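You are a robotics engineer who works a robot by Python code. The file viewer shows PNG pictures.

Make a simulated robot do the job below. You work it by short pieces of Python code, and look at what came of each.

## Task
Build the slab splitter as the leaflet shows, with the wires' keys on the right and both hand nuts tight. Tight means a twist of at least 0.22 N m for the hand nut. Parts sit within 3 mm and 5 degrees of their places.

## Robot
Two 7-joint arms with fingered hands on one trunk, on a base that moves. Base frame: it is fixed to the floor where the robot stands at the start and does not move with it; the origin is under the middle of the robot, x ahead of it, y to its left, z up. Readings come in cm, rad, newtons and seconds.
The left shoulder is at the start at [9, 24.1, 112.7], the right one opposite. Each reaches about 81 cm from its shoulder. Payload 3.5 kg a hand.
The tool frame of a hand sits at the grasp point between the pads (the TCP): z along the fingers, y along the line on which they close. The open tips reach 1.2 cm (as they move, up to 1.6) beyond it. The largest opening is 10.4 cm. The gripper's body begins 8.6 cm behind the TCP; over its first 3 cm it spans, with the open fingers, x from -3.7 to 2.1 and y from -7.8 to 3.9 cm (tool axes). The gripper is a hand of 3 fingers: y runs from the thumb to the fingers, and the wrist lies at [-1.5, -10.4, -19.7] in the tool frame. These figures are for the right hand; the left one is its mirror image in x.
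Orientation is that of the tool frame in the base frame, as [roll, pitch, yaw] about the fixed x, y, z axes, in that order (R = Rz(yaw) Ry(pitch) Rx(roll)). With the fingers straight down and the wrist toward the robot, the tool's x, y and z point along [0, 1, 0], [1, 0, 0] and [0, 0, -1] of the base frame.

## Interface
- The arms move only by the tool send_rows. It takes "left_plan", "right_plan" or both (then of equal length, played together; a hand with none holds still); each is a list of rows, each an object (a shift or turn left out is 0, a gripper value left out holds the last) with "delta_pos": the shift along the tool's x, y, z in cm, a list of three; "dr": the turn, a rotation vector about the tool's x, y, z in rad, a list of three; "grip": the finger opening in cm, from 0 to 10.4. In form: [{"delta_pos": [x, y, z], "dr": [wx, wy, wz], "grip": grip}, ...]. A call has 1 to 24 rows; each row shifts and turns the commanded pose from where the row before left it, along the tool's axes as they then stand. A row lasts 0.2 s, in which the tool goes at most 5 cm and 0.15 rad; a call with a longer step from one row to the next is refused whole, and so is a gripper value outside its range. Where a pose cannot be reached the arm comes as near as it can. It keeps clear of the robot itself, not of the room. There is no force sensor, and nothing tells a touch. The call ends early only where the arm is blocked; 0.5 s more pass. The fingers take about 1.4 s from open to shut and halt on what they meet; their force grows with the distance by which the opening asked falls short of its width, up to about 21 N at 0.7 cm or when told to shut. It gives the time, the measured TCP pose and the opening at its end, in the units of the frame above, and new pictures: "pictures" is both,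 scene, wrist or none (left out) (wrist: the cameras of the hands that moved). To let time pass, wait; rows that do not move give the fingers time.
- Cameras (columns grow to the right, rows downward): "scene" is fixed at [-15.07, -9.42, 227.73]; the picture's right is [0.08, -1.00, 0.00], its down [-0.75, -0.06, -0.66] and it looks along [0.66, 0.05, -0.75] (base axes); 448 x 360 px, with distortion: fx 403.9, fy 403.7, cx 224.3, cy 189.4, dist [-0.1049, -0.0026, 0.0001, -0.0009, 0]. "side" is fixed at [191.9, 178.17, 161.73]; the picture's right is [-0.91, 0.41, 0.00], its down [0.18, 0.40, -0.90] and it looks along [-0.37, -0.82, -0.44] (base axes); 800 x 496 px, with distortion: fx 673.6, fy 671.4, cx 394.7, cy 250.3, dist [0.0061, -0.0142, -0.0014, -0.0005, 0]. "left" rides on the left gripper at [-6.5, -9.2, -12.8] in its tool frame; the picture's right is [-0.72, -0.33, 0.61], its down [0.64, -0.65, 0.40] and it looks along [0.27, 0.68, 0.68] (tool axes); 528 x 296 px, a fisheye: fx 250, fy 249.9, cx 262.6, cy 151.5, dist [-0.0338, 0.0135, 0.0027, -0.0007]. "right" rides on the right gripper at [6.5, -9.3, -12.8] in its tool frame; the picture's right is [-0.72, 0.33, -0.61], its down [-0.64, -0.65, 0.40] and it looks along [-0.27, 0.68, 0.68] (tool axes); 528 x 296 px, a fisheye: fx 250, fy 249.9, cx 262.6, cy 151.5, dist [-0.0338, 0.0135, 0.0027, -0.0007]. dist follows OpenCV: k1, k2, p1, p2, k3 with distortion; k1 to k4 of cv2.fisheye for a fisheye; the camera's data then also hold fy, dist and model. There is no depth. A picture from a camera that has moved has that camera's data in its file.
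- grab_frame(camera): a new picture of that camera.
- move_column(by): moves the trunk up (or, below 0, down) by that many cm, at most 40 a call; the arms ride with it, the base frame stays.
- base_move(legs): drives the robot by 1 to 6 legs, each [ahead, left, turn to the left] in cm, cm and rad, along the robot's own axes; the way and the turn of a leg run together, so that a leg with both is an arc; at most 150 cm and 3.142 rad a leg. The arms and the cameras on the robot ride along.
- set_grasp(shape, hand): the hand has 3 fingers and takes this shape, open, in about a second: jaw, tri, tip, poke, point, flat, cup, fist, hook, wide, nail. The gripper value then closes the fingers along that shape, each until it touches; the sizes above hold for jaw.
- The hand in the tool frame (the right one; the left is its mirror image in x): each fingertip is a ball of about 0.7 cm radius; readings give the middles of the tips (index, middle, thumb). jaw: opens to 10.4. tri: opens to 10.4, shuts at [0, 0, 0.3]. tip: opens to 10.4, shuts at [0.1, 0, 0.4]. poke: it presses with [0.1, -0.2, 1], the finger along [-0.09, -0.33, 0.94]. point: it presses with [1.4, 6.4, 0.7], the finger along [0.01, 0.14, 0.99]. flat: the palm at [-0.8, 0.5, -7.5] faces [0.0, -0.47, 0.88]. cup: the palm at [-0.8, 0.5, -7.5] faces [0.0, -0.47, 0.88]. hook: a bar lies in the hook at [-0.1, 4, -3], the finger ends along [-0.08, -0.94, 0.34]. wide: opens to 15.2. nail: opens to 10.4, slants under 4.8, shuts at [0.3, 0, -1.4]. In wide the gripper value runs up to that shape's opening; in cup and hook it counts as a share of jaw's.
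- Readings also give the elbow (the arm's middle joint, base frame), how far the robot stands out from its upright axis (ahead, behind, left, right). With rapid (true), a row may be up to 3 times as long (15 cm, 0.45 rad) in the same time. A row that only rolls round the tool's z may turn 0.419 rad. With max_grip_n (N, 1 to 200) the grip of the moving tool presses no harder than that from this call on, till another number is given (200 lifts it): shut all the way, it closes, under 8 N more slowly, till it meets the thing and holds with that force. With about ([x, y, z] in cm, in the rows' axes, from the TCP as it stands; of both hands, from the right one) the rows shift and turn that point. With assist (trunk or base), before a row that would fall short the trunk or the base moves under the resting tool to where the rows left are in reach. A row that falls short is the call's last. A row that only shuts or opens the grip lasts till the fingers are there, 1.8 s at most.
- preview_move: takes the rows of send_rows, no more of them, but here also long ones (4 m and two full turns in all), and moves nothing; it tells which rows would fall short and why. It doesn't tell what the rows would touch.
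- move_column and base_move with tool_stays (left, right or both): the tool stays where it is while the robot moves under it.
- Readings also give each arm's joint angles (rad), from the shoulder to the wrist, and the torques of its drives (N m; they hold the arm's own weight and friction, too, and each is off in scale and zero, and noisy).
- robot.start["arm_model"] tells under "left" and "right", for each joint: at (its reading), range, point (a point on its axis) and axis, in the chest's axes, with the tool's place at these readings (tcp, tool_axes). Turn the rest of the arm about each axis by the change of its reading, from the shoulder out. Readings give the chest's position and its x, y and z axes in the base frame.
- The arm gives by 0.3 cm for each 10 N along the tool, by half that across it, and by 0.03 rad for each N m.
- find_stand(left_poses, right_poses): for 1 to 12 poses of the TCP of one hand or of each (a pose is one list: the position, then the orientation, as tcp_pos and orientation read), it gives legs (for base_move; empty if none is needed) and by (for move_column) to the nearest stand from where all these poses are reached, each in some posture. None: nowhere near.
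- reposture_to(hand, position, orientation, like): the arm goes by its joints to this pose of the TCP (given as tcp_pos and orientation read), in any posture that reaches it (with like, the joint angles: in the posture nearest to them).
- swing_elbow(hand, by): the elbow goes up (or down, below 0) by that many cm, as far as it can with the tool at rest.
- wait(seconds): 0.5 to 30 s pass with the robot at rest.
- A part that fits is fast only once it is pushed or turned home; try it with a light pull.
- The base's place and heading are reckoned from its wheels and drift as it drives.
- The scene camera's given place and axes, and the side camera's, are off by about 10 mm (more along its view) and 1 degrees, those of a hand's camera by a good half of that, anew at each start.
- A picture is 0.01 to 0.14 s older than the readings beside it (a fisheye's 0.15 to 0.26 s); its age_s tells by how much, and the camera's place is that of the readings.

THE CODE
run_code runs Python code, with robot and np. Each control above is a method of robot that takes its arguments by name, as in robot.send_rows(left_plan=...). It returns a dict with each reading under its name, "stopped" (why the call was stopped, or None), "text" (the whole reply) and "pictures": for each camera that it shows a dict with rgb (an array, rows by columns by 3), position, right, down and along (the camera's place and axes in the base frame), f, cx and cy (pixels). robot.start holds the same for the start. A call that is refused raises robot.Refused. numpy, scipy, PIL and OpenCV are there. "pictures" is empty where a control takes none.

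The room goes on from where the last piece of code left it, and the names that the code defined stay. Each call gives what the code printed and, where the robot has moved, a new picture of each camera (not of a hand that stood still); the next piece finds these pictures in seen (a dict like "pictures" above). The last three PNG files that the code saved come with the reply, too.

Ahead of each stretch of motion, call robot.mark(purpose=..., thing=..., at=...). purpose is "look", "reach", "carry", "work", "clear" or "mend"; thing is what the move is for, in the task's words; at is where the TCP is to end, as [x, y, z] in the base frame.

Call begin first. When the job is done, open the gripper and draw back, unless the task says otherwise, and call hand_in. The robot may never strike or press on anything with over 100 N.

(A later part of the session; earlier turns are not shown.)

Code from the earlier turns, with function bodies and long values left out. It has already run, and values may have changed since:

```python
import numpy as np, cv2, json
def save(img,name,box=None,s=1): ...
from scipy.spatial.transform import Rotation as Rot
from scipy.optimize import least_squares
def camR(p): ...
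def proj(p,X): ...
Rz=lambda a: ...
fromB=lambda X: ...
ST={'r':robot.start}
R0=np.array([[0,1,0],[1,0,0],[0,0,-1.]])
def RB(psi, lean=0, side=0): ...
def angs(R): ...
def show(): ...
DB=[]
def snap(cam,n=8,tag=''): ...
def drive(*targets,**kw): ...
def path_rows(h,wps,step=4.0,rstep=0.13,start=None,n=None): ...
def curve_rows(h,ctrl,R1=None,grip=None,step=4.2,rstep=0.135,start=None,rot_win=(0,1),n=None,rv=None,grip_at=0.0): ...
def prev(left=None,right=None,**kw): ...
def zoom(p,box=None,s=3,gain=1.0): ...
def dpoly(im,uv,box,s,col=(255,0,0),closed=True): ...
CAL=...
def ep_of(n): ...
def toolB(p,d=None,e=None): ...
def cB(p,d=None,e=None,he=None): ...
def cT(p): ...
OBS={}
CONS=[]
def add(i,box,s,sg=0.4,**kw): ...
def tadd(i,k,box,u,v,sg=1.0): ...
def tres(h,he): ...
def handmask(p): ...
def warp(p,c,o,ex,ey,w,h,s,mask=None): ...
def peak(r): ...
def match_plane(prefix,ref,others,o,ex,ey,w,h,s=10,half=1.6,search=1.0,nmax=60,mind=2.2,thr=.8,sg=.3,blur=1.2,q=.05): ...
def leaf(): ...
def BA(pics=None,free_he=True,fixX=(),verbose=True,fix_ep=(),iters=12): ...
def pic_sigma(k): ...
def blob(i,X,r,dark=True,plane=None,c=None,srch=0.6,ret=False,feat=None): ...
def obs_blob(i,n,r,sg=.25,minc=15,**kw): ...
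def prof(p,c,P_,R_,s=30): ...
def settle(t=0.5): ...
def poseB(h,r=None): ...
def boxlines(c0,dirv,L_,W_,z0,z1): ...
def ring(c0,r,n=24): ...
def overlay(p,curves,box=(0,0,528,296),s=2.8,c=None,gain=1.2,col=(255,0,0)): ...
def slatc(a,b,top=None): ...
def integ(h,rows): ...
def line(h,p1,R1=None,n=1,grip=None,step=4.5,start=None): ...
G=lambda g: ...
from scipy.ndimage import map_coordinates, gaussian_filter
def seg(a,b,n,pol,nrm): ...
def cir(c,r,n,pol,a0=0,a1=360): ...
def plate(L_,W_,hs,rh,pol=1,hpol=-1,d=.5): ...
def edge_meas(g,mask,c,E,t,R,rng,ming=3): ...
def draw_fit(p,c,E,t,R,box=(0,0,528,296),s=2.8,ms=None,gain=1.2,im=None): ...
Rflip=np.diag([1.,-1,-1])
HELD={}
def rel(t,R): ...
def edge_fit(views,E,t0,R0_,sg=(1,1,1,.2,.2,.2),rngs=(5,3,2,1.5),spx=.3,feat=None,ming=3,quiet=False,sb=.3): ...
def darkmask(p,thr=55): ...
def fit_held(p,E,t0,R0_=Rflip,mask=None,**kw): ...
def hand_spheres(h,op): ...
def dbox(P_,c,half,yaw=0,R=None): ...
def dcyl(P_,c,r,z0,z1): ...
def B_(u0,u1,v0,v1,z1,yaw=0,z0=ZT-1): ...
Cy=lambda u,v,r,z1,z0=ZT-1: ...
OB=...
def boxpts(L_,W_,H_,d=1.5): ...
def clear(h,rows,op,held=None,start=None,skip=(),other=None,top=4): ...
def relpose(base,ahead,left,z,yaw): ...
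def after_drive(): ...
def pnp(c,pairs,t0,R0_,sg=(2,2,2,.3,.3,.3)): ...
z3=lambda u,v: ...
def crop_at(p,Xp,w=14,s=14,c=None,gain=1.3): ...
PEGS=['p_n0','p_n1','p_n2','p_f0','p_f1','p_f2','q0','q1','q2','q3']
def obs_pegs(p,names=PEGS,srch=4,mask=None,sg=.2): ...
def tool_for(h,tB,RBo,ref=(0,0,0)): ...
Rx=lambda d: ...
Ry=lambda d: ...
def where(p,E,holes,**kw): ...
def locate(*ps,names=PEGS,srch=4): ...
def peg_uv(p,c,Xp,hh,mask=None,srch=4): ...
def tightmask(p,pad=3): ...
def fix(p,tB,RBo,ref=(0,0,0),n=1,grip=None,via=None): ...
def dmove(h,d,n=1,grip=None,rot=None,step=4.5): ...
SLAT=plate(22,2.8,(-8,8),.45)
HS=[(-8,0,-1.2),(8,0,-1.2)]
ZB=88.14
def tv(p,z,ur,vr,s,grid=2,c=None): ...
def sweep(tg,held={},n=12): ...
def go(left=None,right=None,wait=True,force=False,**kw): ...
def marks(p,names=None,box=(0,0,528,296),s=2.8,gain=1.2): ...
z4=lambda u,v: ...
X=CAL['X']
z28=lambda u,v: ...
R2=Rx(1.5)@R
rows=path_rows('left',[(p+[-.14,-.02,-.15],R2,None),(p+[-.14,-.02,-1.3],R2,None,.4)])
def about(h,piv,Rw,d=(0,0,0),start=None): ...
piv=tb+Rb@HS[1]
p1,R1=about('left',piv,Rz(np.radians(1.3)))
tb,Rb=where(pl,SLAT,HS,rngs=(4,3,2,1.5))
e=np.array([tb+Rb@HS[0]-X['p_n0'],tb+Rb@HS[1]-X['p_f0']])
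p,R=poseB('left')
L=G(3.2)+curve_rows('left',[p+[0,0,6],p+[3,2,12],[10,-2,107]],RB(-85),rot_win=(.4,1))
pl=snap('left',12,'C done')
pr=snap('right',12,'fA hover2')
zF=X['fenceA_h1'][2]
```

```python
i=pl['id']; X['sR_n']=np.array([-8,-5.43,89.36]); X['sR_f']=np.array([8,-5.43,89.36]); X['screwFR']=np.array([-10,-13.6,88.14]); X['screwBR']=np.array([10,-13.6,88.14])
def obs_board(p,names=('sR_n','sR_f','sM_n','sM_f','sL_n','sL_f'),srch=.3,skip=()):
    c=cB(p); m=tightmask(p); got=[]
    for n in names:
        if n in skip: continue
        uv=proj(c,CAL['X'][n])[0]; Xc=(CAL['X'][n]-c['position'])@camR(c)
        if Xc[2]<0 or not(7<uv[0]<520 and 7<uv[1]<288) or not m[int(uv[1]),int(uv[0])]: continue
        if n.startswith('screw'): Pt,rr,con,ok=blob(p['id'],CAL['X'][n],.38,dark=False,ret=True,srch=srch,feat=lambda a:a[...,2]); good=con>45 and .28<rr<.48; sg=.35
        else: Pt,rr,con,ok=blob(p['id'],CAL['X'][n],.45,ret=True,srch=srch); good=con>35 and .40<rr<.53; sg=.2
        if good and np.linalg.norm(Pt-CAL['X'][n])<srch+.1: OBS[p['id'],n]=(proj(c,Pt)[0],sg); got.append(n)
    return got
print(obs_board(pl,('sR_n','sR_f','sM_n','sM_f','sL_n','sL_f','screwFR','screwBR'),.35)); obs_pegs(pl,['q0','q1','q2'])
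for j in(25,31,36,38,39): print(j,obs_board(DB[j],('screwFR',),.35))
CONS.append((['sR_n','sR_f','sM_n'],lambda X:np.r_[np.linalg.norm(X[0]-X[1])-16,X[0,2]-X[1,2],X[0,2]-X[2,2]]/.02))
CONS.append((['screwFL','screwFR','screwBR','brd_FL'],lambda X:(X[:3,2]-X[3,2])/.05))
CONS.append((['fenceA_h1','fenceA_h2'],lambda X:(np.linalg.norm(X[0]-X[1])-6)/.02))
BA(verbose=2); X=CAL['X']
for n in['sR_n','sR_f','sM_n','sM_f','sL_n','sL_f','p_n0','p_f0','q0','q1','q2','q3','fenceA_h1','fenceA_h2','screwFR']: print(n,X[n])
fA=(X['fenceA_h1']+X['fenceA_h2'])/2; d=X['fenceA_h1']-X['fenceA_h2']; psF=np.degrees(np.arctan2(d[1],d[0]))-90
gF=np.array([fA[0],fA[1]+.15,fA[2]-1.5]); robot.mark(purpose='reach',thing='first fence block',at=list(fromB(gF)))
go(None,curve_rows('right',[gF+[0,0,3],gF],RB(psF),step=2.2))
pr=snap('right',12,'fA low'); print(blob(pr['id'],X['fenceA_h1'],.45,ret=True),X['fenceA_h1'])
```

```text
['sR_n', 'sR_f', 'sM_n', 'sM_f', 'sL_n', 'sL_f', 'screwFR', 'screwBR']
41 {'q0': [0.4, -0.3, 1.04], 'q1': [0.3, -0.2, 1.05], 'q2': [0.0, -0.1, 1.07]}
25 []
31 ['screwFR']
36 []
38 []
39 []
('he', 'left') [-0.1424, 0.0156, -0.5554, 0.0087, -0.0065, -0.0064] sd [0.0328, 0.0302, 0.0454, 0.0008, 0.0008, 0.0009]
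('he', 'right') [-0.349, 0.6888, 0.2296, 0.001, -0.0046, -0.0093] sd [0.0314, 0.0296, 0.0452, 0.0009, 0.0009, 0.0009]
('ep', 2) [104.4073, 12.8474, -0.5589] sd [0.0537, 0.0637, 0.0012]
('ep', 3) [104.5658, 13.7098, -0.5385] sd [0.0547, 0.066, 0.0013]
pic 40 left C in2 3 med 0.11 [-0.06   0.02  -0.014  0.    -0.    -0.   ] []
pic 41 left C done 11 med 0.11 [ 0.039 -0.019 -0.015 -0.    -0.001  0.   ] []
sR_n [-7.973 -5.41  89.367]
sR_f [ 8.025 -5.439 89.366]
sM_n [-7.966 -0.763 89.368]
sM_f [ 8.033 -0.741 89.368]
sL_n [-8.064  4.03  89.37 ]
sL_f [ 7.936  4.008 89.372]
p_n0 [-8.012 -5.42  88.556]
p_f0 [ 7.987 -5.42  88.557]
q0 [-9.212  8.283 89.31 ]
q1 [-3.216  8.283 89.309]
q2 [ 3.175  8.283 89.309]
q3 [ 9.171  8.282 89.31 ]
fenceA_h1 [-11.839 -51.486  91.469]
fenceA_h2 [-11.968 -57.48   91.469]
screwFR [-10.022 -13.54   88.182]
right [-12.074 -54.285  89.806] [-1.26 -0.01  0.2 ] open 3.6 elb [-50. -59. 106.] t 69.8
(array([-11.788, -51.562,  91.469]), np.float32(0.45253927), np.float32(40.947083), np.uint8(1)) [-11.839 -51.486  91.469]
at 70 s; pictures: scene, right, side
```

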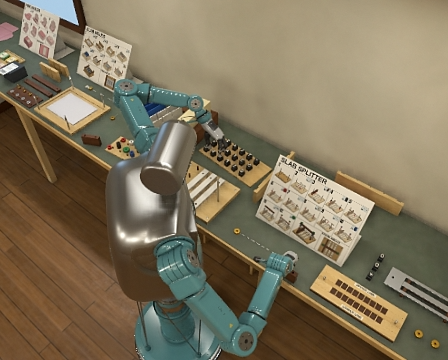

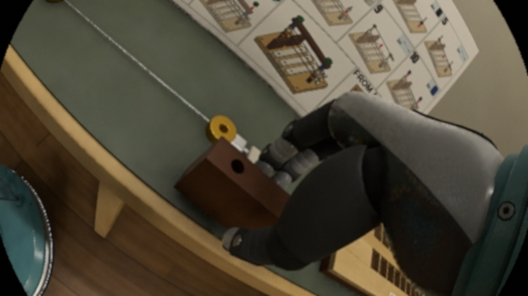

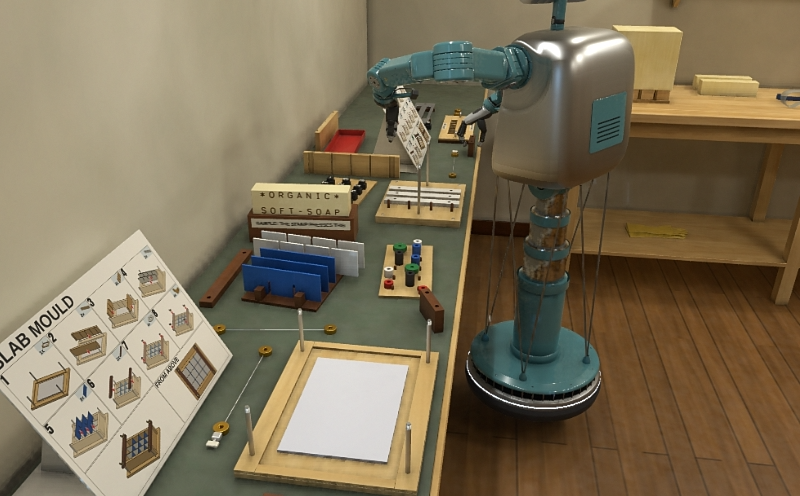

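```python
go(None,dmove('right',[.25,0,0])+G(0),max_grip_n=13)
pr=snap('right',12,'fA grip'); print(ST['r']['right_fingertips'])
HF=X['fenceA_h1'][2]-86.05; print(HF)
def fence_edges(h,L_=9.6,W_=2.0,H_=None):
    """edges that the hand's own camera sees; model x along the tool's x, z up"""
    H_=H_ or HF; s=1 if h=='right' else -1; a=L_/2; b=W_/2; T=lambda E,t:[(p,n,pol,np.array(t,float)) for p,n,pol in E]
    E=seg([-a+.2,-b,0],[a-.2,-b,0],24,0,[0,-1,0])+seg([-a+.2,b,0],[a-.2,b,0],24,0,[0,1,0])+seg([s*a,-b+.15,0],[s*a,b-.15,0],8,0,[s,0,0])
    E+=T(seg([-a+.2,b,-H_],[a-.2,b,-H_],24,0,[0,0,-1]),[1,0,0])
    for x in(-a,a): E+=T(seg([x,b,-.3],[x,b,-H_+.3],12,0,[np.sign(x),0,0]),[0,0,1])
    for x in(-3,3): E+=cir([x,0,0],.45,14,-1)
    return E
def edge_meas(g,mask,c,E,t,R,rng,ming=3):
    """g: list of channels; unsigned edges use the colour gradient"""
    Pm=np.array([e[0] for e in E]); Nm=np.array([e[1] for e in E]); pol=np.array([e[2] for e in E])
    Tm=np.array([e[3] if len(e)>3 else np.cross([0,0,1.],e[1]) for e in E])
    u=proj(c,t+Pm@R.T); tg=proj(c,t+(Pm+.01*Tm)@R.T)-u; tg/=np.linalg.norm(tg,axis=1)[:,None]; n=np.stack([tg[:,1],-tg[:,0]],1)
    n*=np.sign(((proj(c,t+(Pm+.01*Nm)@R.T)-u)*n).sum(1)+1e-12)[:,None]
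    ss=np.arange(-rng-1,rng+1.01,.25); out=[]; oo=np.array([-.7,0,.7])[:,None]
    for k in range(len(E)):
        x,y=u[k]
        if not(3<x<g[0].shape[1]-4 and 3<y<g[0].shape[0]-4) or not mask[int(y+.5),int(x+.5)]: continue
        co=[y+ss*n[k,1]+oo*tg[k,1],x+ss*n[k,0]+oo*tg[k,0]]
        D=-np.gradient(np.array([map_coordinates(ch,co,order=3,prefilter=False,mode='nearest').mean(0) for ch in g]),.25,axis=1)
        d=D.mean(0)*pol[k] if pol[k] else np.sqrt((D**2).mean(0)); j=np.argmax(d[4:-4])+4
        if j in(4,len(d)-5) or d[j]<ming: continue
        s=ss[j]+.25*.5*(d[j-1]-d[j+1])/(d[j-1]-2*d[j]+d[j+1]-1e-9); out.append((k,u[k]+s*n[k],n[k],d[j]))
    return out
def edge_fit(views,E,t0,R0_,sg=(1,1,1,.2,.2,.2),rngs=(5,3,2,1.5),spx=.3,feat=None,ming=2,quiet=False,sb=.3):
    gs=[[gaussian_filter(ch,.5) for ch in (feat or (lambda a:[a[...,0],a[...,1],a[...,2]]))(p['rgb'].astype(float))] for p,c,m in views]
    Es=E if isinstance(E,tuple) else (E,)*len(views)
    x=np.zeros(7); T=lambda x:(np.array(t0)+x[:3],R0_@Rot.from_rotvec(x[3:6]).as_matrix())
    for rng in rngs:
        ms=[edge_meas(g,m,c,e,*T(x),rng,ming) for g,(p,c,m),e in zip(gs,views,Es)]
        ar=[(np.array([e[a[0]][0] for a in mm]),np.array([e[a[0]][2] for a in mm]),np.array([a[1] for a in mm]),np.array([a[2] for a in mm])) for mm,e in zip(ms,Es)]
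        def f(x):
            t,R=T(x); r=[]
            for (p,c,m),(Pm,pol,u,n) in zip(views,ar):
                if len(Pm): r.append((((proj(c,t+Pm@R.T)-u)*n).sum(1)+x[6]*pol)/spx)
            r=np.concatenate(r); f.r=r*spx; k2=2.25*max(1,rng/1.5)**2; return np.r_[np.sign(r)*np.sqrt(k2*np.log1p(r*r/k2)),x/np.r_[sg,sb]]
        o=least_squares(f,x,x_scale=np.r_[[.1]*3,[.01]*3,.1]); x=o.x
    f(x); sd=np.sqrt(np.diag(np.linalg.inv(o.jac.T@o.jac))); edge_fit.ms=ms; edge_fit.sd=sd; edge_fit.r=f.r
    if not quiet: print('fit n',[len(m) for m in ms],'med px %.2f'%np.median(np.abs(f.r)),'bias %.2f'%x[6],'sd',sd[:3],np.degrees(sd[3:6]).round(2))
    return T(x)
FEN={h:fence_edges(h) for h in('left','right')}
p0=DB[43]; t,R=edge_fit([(p0,cB(p0),tightmask(p0))],FEN['right'],fA,Rz(np.radians(psF))@R0@Rflip,rngs=(3,2,1.5)); print('on table',t,Rot.from_matrix(R).as_euler('xyz',degrees=True))
a=draw_fit(p0,cB(p0),FEN['right'],t,R,box=(160,120,320,280),s=5,ms=edge_fit.ms[0],gain=1.6)
P_,R_=toolB(pr); HELD['right']=fit_held(pr,FEN['right'],R_.T@(t-P_),R_.T@R,mask=tightmask(pr))
b=draw_fit(pr,cT(pr),FEN['right'],*HELD['right'],box=(160,120,320,280),s=5,ms=edge_fit.ms[0],gain=1.6); save(np.hstack([a,b]),'a.png')
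```

```text
right [-11.855 -54.231  89.757] [-1.26 -0.04  0.2 ] open 1.26 elb [-50. -60. 106.] t 71.8
[[0.44, 1.43, 0.46], [-1.12, 1.45, 0.35], [-0.02, -1.65, 0.3]]
5.418552963891472
fit n [67] med px 0.11 bias 0.14 sd [0.026 0.008 0.033] [0.13 0.22 0.23]
on table [-11.807 -54.57   91.393] [ 0.401 -0.728 89.188]
fit n [68] med px 0.14 bias 0.15 sd [0.009 0.029 0.038] [0.14 0.22 0.24]
right in hand [-0.393 -0.015 -1.663] [ 1.25  0.38 -1.02]
at 72 s; pictures: scene, right, side, a.png
```

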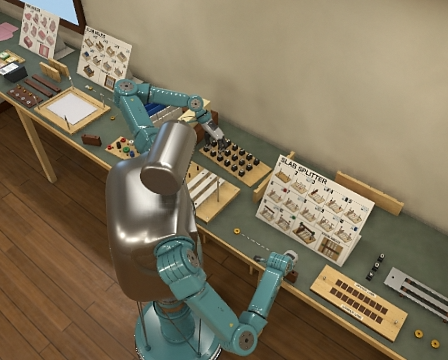

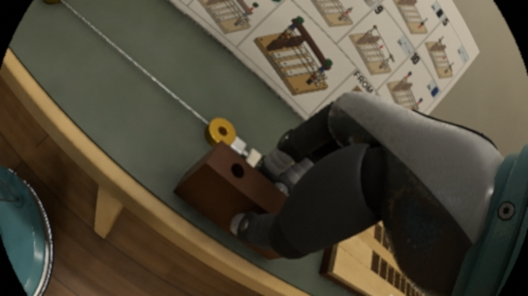

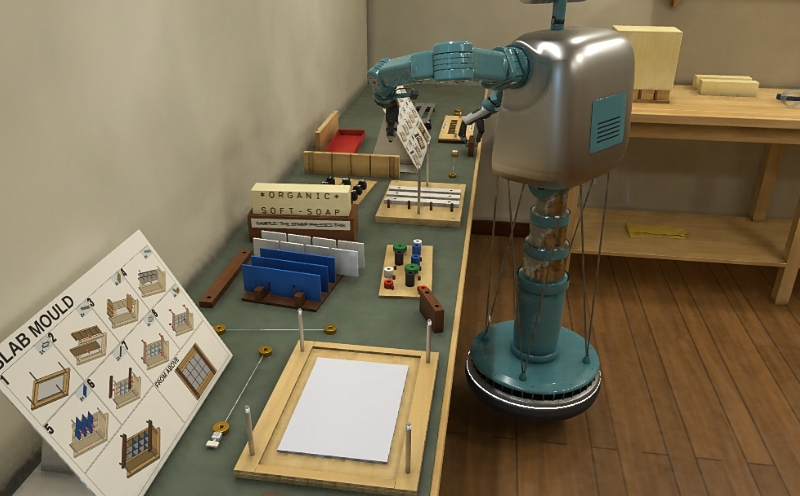

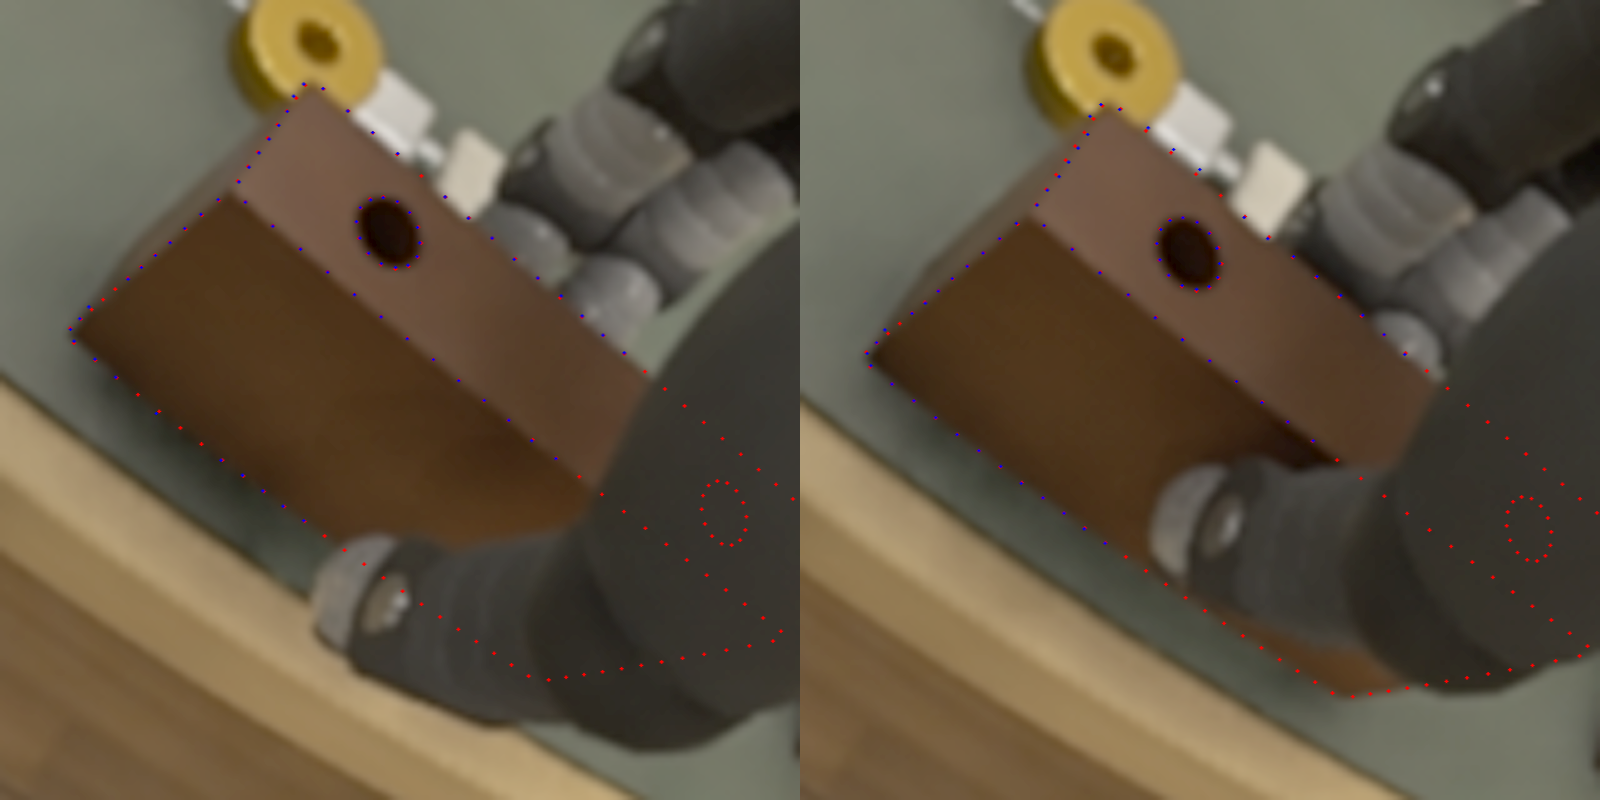

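```python
FP=boxpts(9.6,2,HF); OB.pop('fenceA')
robot.mark(purpose='carry',thing='first fence block',at=list(fromB([6.2,8.3,92])))
p,R=poseB('right'); go(None,curve_rows('right',[p+[0,0,12],p+[1,2,20]],RB(15),rot_win=(.3,1)),wait=False)
sweep((-43,0,0),{'right':(FP,HELD['right'])})
drive((-43,0,0)); settle(); show()
pl=snap('left',12,'stand4'); pr=snap('right',12,'stand4')
NB=['sR_n','sR_f','sM_n','sM_f','sL_n','sL_f','q0','q1','q2','q3','screwFL','screwFR','screwBR','brd_FL','brd_FR','brd_BL','brd_BR','rodL_t','rodR_t','eyeA_L','eyeA_R','green1','green2','tray_a','tray_b','tray_c','fenceB_h1','fenceB_h2']
save(marks(pl,NB),'a.png'); save(marks(pr,NB),'b.png')
```

```text
right [-10.81  -52.286 109.869] [14.68 -0.37  0.12] open 1.27 elb [-42. -64. 113.] t 73.2
left ends [-13.4  41.1 106.8] [-47.   0.  -0.] [('rodL', (5.52, 4, 0)), ('soap', (11.03, 4, 1)), ('rodR', (11.84, 0, 3))]
right ends [  1.7 -11.2 109.9] [53. -0.  0.] [('rodR', (3.72, 11, 47)), ('leaflet', (9.64, 8, 23)), ('leafsup', (11.22, 6, 23))]
t 76.0 base [-43.198   0.195  -0.776] chest [69.81, 34.26, 127.2] pitch 4.6
left [-12.763  40.861 106.687] [-47.601   0.202  -0.137] open 3.49 jaw elbow [-45.673  52.601 133.73 ] q [1.084, 2.009, -1.218, 2.175, 2.171, -0.817, -0.876]
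right [  1.392 -11.802 109.721] [52.227 -0.442  0.009] open 1.27 jaw elbow [-16.856 -39.946 113.82 ] q [1.026, 0.592, -0.688, 2.039, 1.154, -1.576, 0.148]
at 76 s; pictures: scene, right, left, side, a.png, b.png
```

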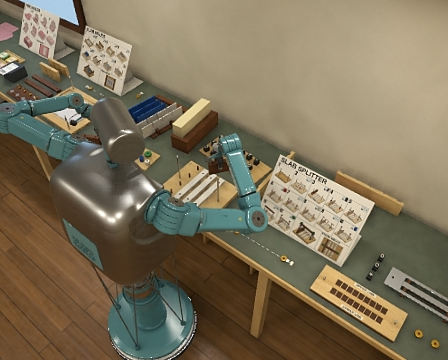

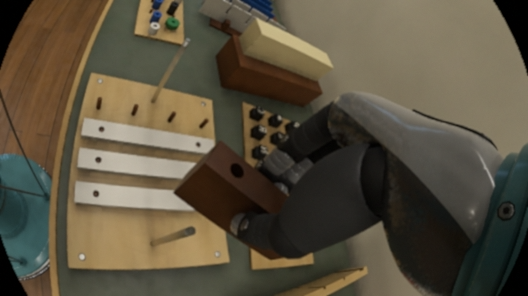

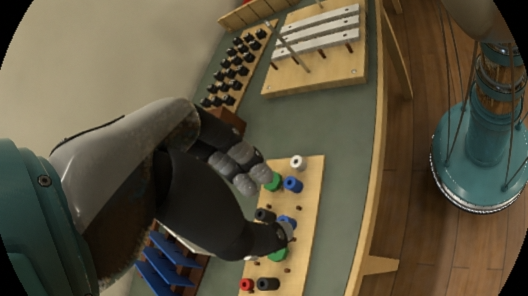

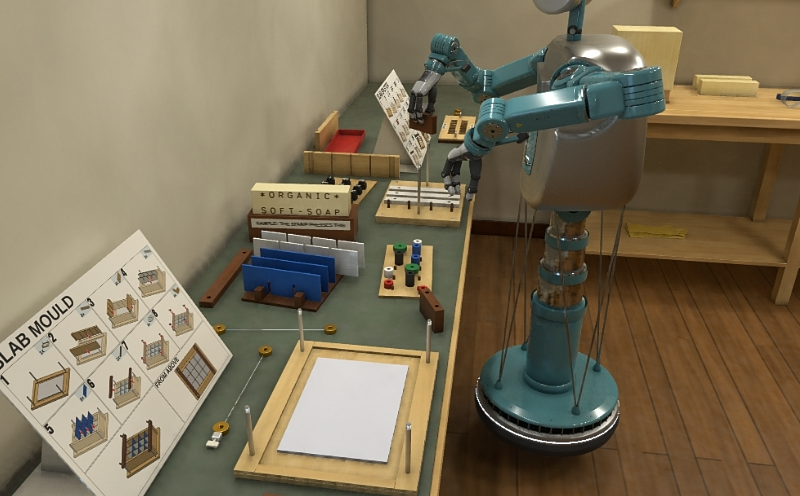

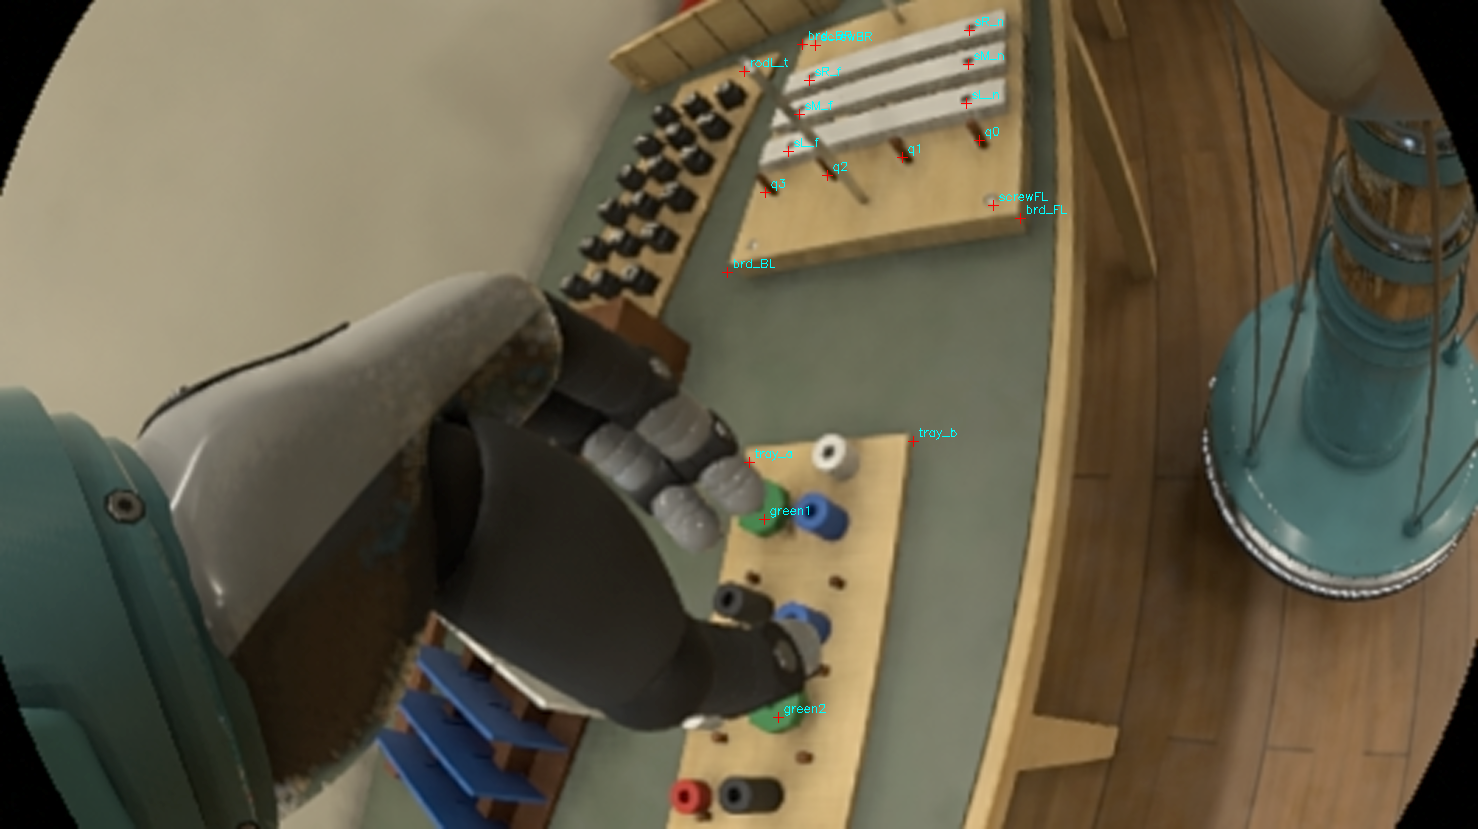

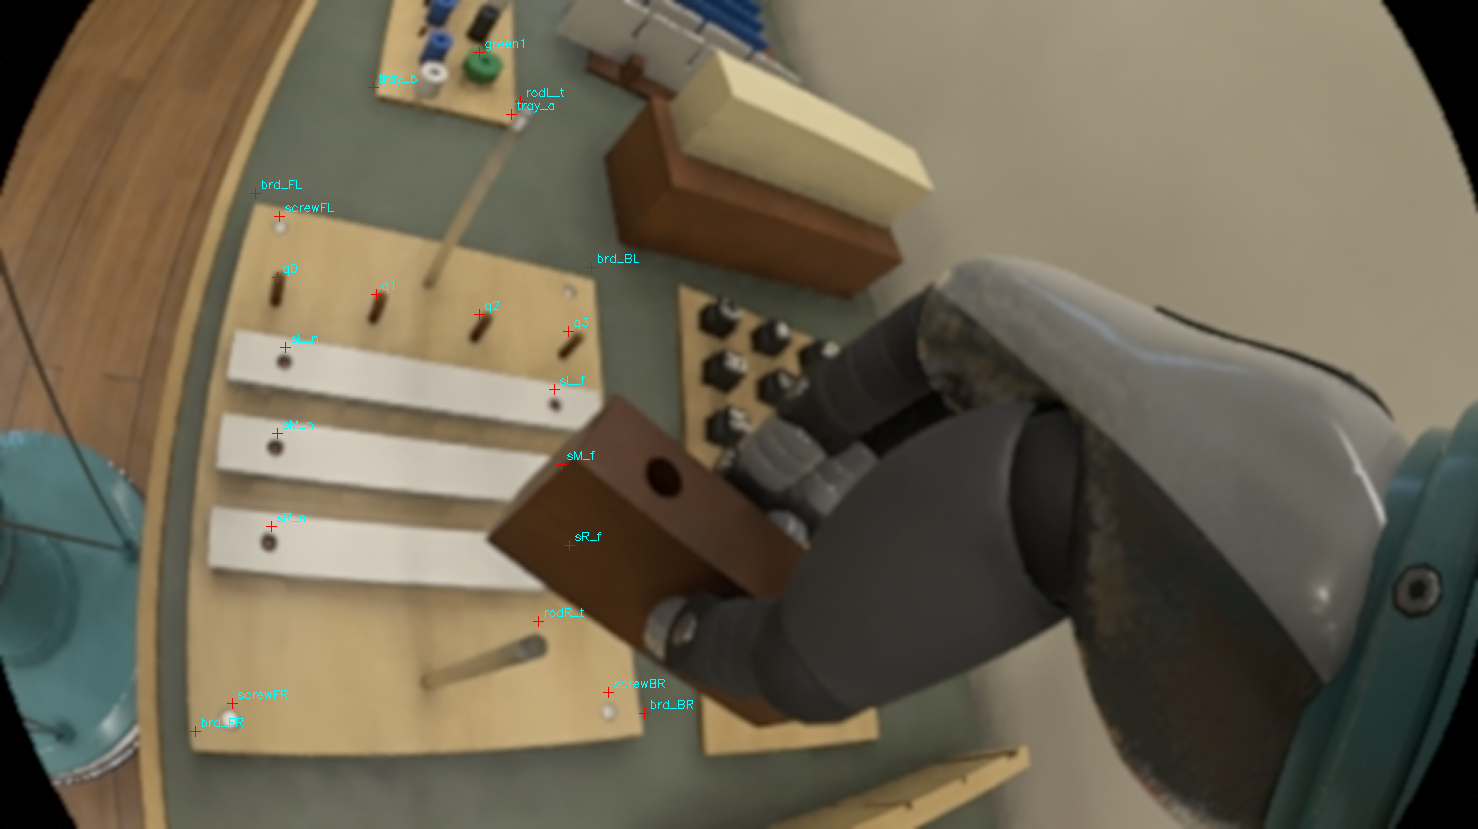

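```python
add(pr['id'],(0,0),2.8,sL_n=(284,361),sM_n=(275,447),sR_n=(268,542),sL_f=(555,404),screwFL=(280,226),screwFR=(229,719),screwBR=(608,712),brd_FL=(256,203),brd_BL=(595,279),brd_FR=(193,750),brd_BR=(642,733),tray_b=(376,95))
add(pl['id'],(0,0),2.8,.5,screwFL=(990,200),tray_b=(910,433),tray_a=(746,447),brd_BL=(729,265))
BA(pics=[pl['id'],pr['id']],free_he=False,fixX=set(CAL['X']),verbose=False)
print(obs_board(pr,NB[:6]+['screwFL','screwFR','screwBR'],skip=('sM_f','sR_f'))); obs_pegs(pr,PEGS[6:]); obs_pegs(pl,['q0','q1'])
BA(verbose=2); X=CAL['X']; show()
HELD['right']=fit_held(pr,FEN['right'],*HELD['right'],mask=tightmask(pr))
cF=(X['q2']+X['q3'])/2; FH=[(-3,0,-HF),(3,0,-HF)]
pT,RT=tool_for('right',[cF[0],cF[1],ZB+3.6],Rz(np.pi),(0,0,-HF)); print(pT,angs(RT))
Rr=curve_rows('right',[[7,0,110],pT+[0,0,8],pT],RT,rot_win=(0,.7),n=9)
fB=(X['fenceB_h1']+X['fenceB_h2'])/2; d=X['fenceB_h2']-X['fenceB_h1']; psG=np.degrees(np.arctan2(d[1],d[0]))-90; print(fB,psG)
L=curve_rows('left',[[-10,60,108],[fB[0],fB[1],104],[fB[0],fB[1],96.5]],RB(psG),grip=3.7,n=10)
print(len(L),len(Rr),clear('left',L,3.7),clear('right',Rr,2,(FP,HELD['right']))); print(prev(L,Rr))
```

```text
['sR_n', 'sM_n', 'sL_n', 'sL_f', 'screwFL', 'screwFR', 'screwBR']
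46 {'q0': [-0.1, 0.5, 1.02], 'q1': [-0.1, 0.4, 0.97], 'q2': [-0.1, 0.2, 1.01], 'q3': [-0.1, 0.2, 1.01]}
45 {'q1': [-0.1, -0.2, 1.09]}
('he', 'left') [-0.138, 0.0139, -0.5438, 0.0085, -0.0066, -0.0061] sd [0.0325, 0.0298, 0.0449, 0.0008, 0.0008, 0.0009]
('he', 'right') [-0.3505, 0.6915, 0.2191, 0.0012, -0.0044, -0.0091] sd [0.031, 0.0293, 0.0449, 0.0009, 0.0009, 0.0009]
('ep', 3) [104.5699, 13.7029, -0.5386] sd [0.0546, 0.066, 0.0012]
('ep', 4) [104.1197, 12.9604, -0.5535] sd [0.067, 0.0764, 0.0017]
pic 45 left stand4 5 med 0.70 [-0.006 -0.014  0.006 -0.     0.    -0.   ] []
pic 46 right stand4 16 med 0.15 [ 0.006  0.014  0.029  0.001  0.    -0.   ] []
t 76.0 base [-43.211   0.417   0.086] chest [69.81, 34.26, 127.2] pitch 4.6
left [-13.391  41.536 106.687] [-46.739   0.202  -0.137] open 3.49 jaw elbow [-46.474  52.78  133.73 ] q [1.084, 2.009, -1.218, 2.175, 2.171, -0.817, -0.876]
right [  1.555 -10.907 109.721] [53.089 -0.442  0.009] open 1.27 jaw elbow [-16.268 -39.323 113.82 ] q [1.026, 0.592, -0.688, 2.039, 1.154, -1.576, 0.148]
fit n [67] med px 0.09 bias 0.17 sd [0.009 0.026 0.035] [0.13 0.19 0.17]
right in hand [-0.359 -0.019 -1.714] [ 1.09 -1.39 -0.78]
[ 5.774  8.335 95.455] [89.207  1.082  1.393]
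[-9.081 65.002 91.461] 25.62238511002137
10 9 [('fenceB', (4.0, 9, 2)), ('tray', (9.17, 9, 2)), ('table', (9.25, 9, 0)), ('mrod3', (12.85, 9, 4))] [('q2', (1.3, 8, 49)), ('q3', (1.31, 8, 29)), ('rodL', (2.21, 8, 50)), ('slatL', (3.08, 8, 25))]
every row is in reach
left fingertips at the last pose, as now bent (base frame): [[132.8, 72.2, 96.2], [132.9, 73.8, 96.2], [128.0, 73.3, 96.3]]
right fingertips at the last pose, as now bent (base frame): [[113.8, 18.5, 95.1], [115.2, 17.7, 95.1], [112.7, 15.8, 95.2]]
at 76 s; pictures: scene, side
```

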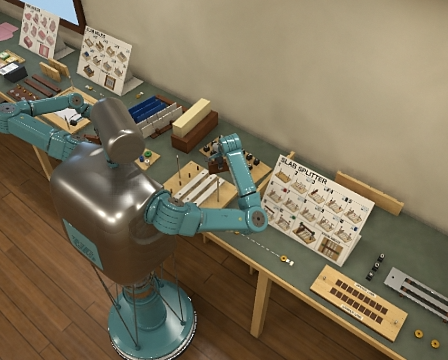

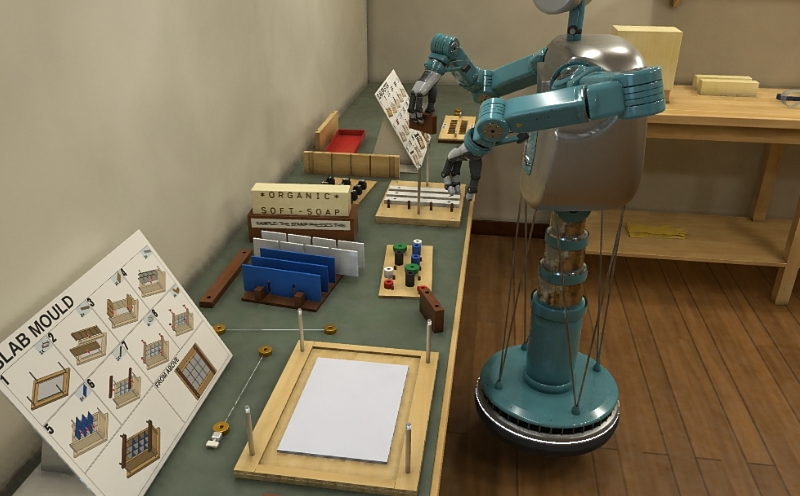

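```python
go(L,Rr)
pl=snap('left',12,'fB hover'); pr=snap('right',12,'fA over')
def loc(p,pegs=PEGS[6:],skip=()):
    print(obs_board(p,NB[:6]+['screwFL','screwFR','screwBR'],skip=skip)); locate(p,names=pegs)
loc(pr,['q0','q1'],skip=('sL_f','sM_f','sR_f'))
tb,Rb=where(pr,FEN['right'],FH,mask=tightmask(pr),rngs=(3,2,1.5)); print(X['q3'],X['q2'])
im=draw_fit(pr,cT(pr),FEN['right'],*HELD['right'],ms=edge_fit.ms[0],gain=1.4)
for n in PEGS[6:]: dpoly(im,proj(cB(pr),ring([X[n][0],X[n][1],ZB],.39)),(0,0),2.8,(0,255,255))
save(im,'a.png'); save(marks(pl),'b.png')
```

```text
left [-9.133 64.961 96.494] [25.74  0.12 -0.13] open 3.78 elb [-40.  54. 133.] t 79.5
right [ 5.621  8.516 95.547] [89.08  1.08  1.1 ] open 1.28 elb [-12. -22. 112.] t 79.5
['sM_n', 'sL_n']
48 {'q0': [0.5, -0.4, 1.0], 'q1': [0.4, -0.5, 1.01]}
 pic 48 [ 0.    -0.053  0.01  -0.001  0.     0.001] {'sM_n': [-0.8, 0.7], 'sL_n': [-0.0, -0.2], 'q0': [0.0, 0.0], 'q1': [0.0, 0.1]}
fit n [66] med px 0.13 bias 0.11 sd [0.01  0.029 0.037] [0.14 0.26 0.27]
right in hand [-0.423  0.057 -1.627] [ 1.57  0.18 -3.87]
tool [ 5.592  8.456 95.563] [89.13  1.04  1.15] | part [ 6.048  8.477 97.181] [   0.45   -1.31 -176.98] holes [[8.922, 8.587, 91.696], [2.931, 8.27, 91.833]]
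[ 9.174  8.278 89.288] [ 3.175  8.279 89.287]
at 80 s; pictures: scene, right, left, side, a.png, b.png
```

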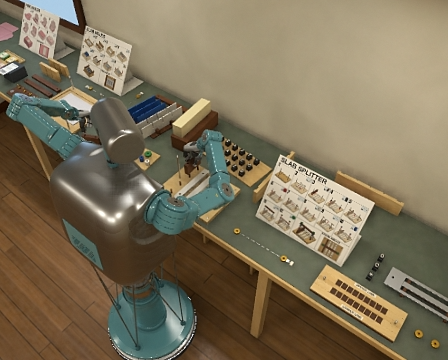

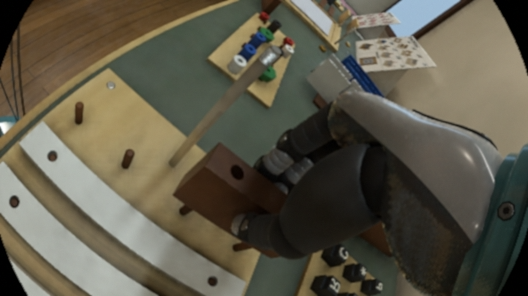

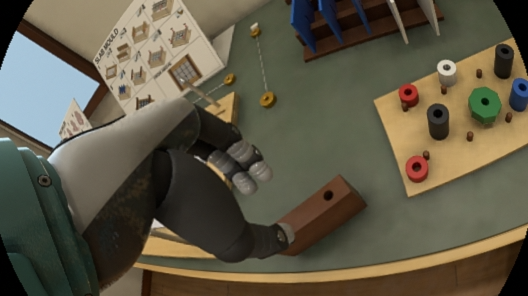

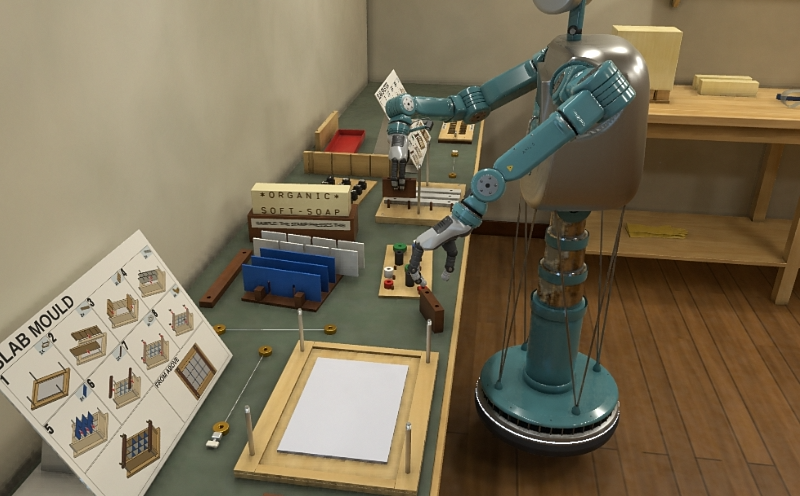

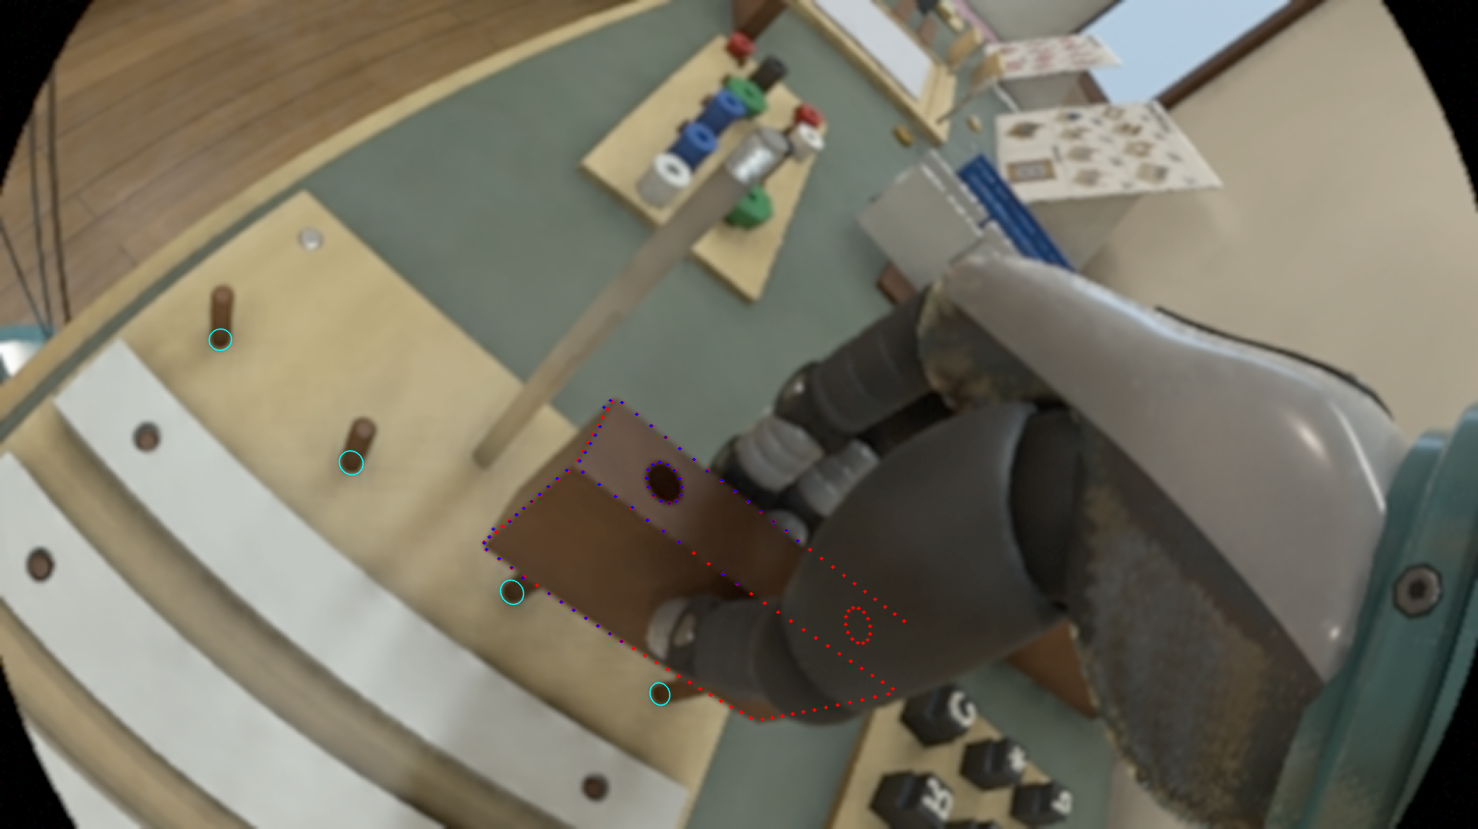

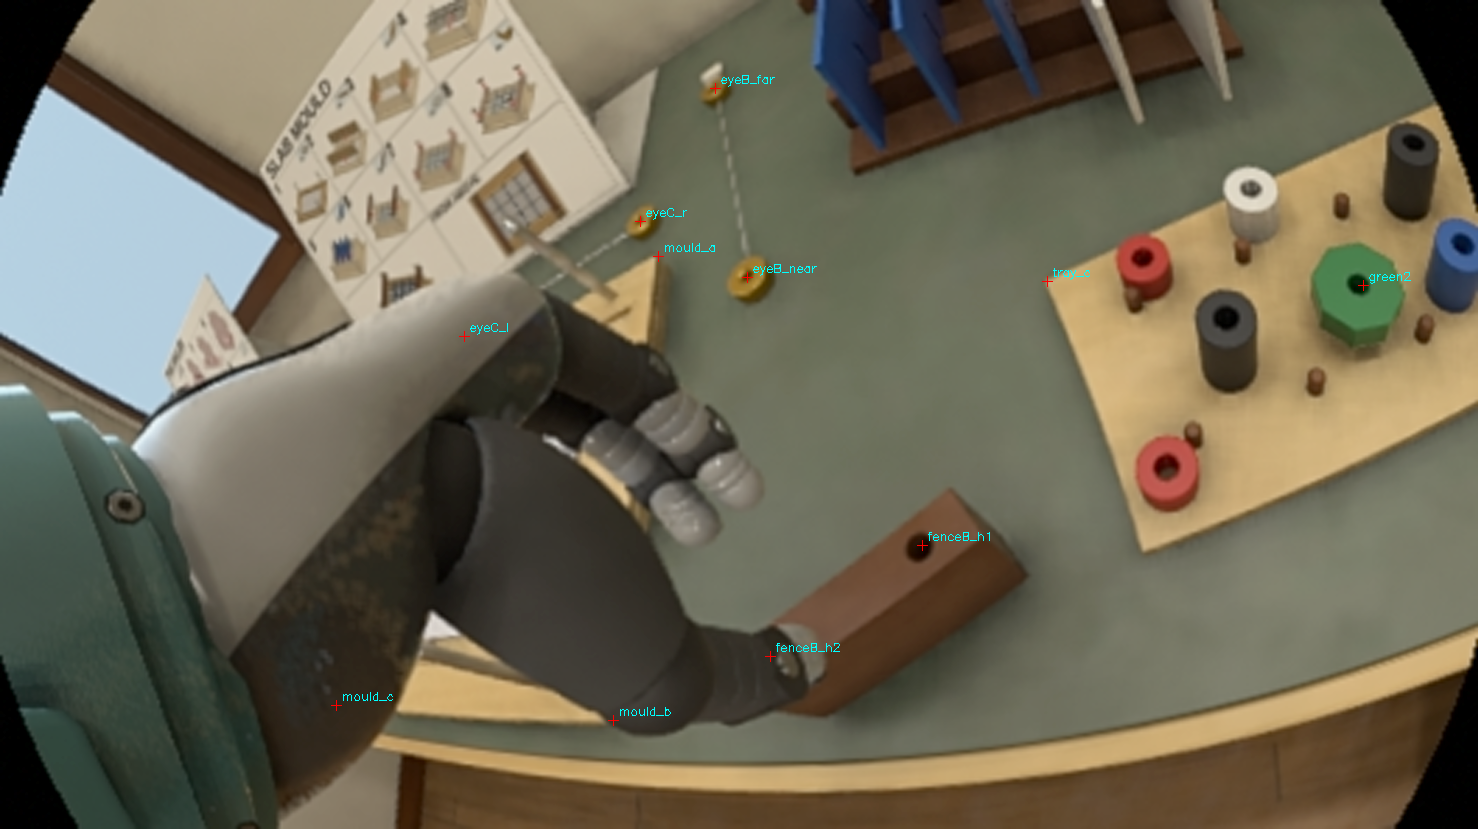

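```python
def colmask(p,thr=16,gmax=200):
    """the hand is grey: inside its outline, coloured pixels are not the hand"""
    m=tightmask(p,0); core=cv2.dilate(m,np.ones((25,25),np.uint8)); g=cv2.GaussianBlur(p['rgb'].astype(np.float32),(0,0),.8)
    near=cv2.dilate(1-m,np.ones((9,9),np.uint8)); grey=((g.max(2)-g.min(2))<thr+.12*g.mean(2))&(g.mean(2)<gmax)
    bad=((core==0)|((near==1)&grey)).astype(np.uint8); bad=cv2.morphologyEx(bad,cv2.MORPH_OPEN,np.ones((3,3),np.uint8)); return 1-cv2.dilate(bad,np.ones((4,4),np.uint8))
ims=[]
for p in(DB[46],pr):
    m=colmask(p); HELD['right']=fit_held(p,FEN['right'],*HELD['right'],mask=m,rngs=(3,2,1.5,1.5))
    q=dict(p); q['rgb']=(p['rgb']*(.6+.4*m[...,None])).astype(np.uint8)
    ims.append(draw_fit(q,cT(p),FEN['right'],*HELD['right'],box=(160,130,310,280),s=5.2,ms=edge_fit.ms[0],gain=1.7))
save(np.hstack(ims),'a.png')
tb,Rb=where(pr,FEN['right'],FH,mask=colmask(pr),rngs=(2,1.5)); print(X['q3'],X['q2'])
```

```text
fit n [73] med px 0.09 bias 0.16 sd [0.008 0.02  0.028] [0.12 0.13 0.11]
right in hand [-0.363 -0.013 -1.702] [ 1.13 -1.32 -0.78]
fit n [64] med px 0.12 bias 0.14 sd [0.01  0.029 0.038] [0.15 0.24 0.22]
right in hand [-0.412  0.016 -1.678] [ 1.45 -0.2  -3.53]
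fit n [65] med px 0.13 bias 0.13 sd [0.01  0.03  0.038] [0.15 0.24 0.22]
right in hand [-0.416  0.023 -1.668] [ 1.48 -0.14 -3.56]
tool [ 5.592  8.456 95.563] [89.13  1.04  1.15] | part [ 6.041  8.443 97.222] [   0.37   -0.99 -177.29] holes [[8.945, 8.545, 91.752], [2.953, 8.262, 91.856]]
[ 9.174  8.278 89.288] [ 3.175  8.279 89.287]
at 80 s; pictures: a.png
```

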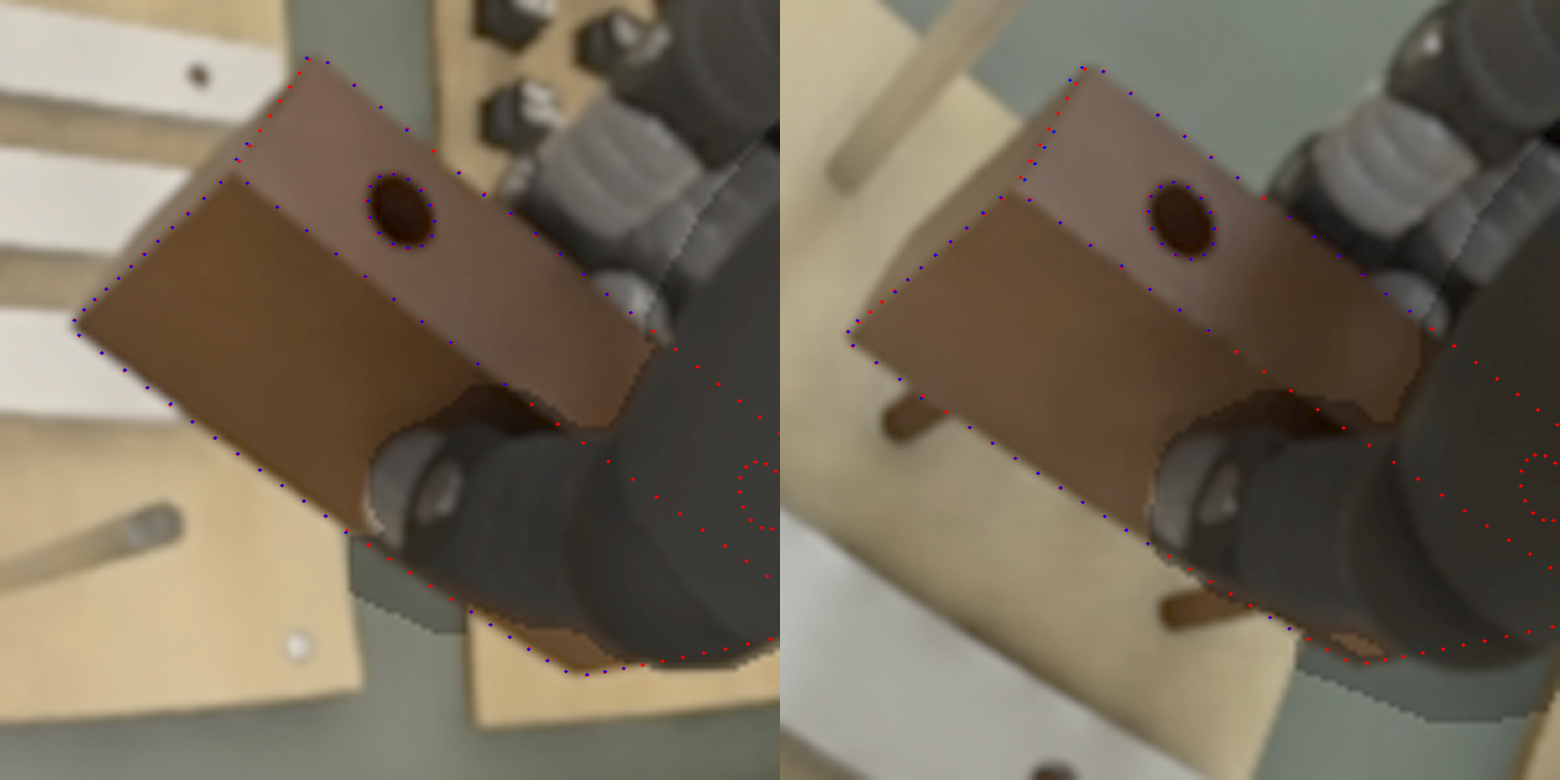

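```python
cF=(X['q2']+X['q3'])/2
go(None,fix(pr,[cF[0],cF[1],ZB+2.9],Rz(np.pi),(0,0,-HF),n=2))
pr=snap('right',12,'fA near'); loc(pr,['q0','q1'],skip=('sM_f','sR_f','sM_n'))
tb,Rb=where(pr,FEN['right'],FH,mask=colmask(pr),rngs=(3,2,1.5)); e=np.array([tb+Rb@FH[0]-X['q3'],tb+Rb@FH[1]-X['q2']]); print(e)
```

```text
right [ 5.852  8.266 94.778] [86.58  1.58  0.56] open 1.3 elb [-13. -22. 111.] t 80.9
['sL_n', 'sL_f']
49 {'q0': [0.8, 0.3, 1.0], 'q1': [0.9, 0.1, 1.01]}
 pic 49 [-0.057 -0.034  0.006 -0.     0.001  0.   ] {'sL_n': [-0.1, -0.2], 'sL_f': [-0.0, -0.0], 'q0': [-0.0, 0.0], 'q1': [-0.0, 0.1]}
fit n [64] med px 0.11 bias 0.26 sd [0.01  0.029 0.038] [0.15 0.24 0.21]
right in hand [-0.404 -0.038 -1.726] [ 1.04  0.04 -2.54]
tool [ 5.801  8.265 94.749] [86.54  1.53  0.59] | part [ 6.217  8.156 96.469] [ -0.51  -0.58 179.1 ] holes [[9.162, 8.158, 91.02], [3.163, 8.253, 91.081]]
[[-0.012 -0.12   1.732]
 [-0.012 -0.026  1.794]]
at 81 s; pictures: scene, right, side
```

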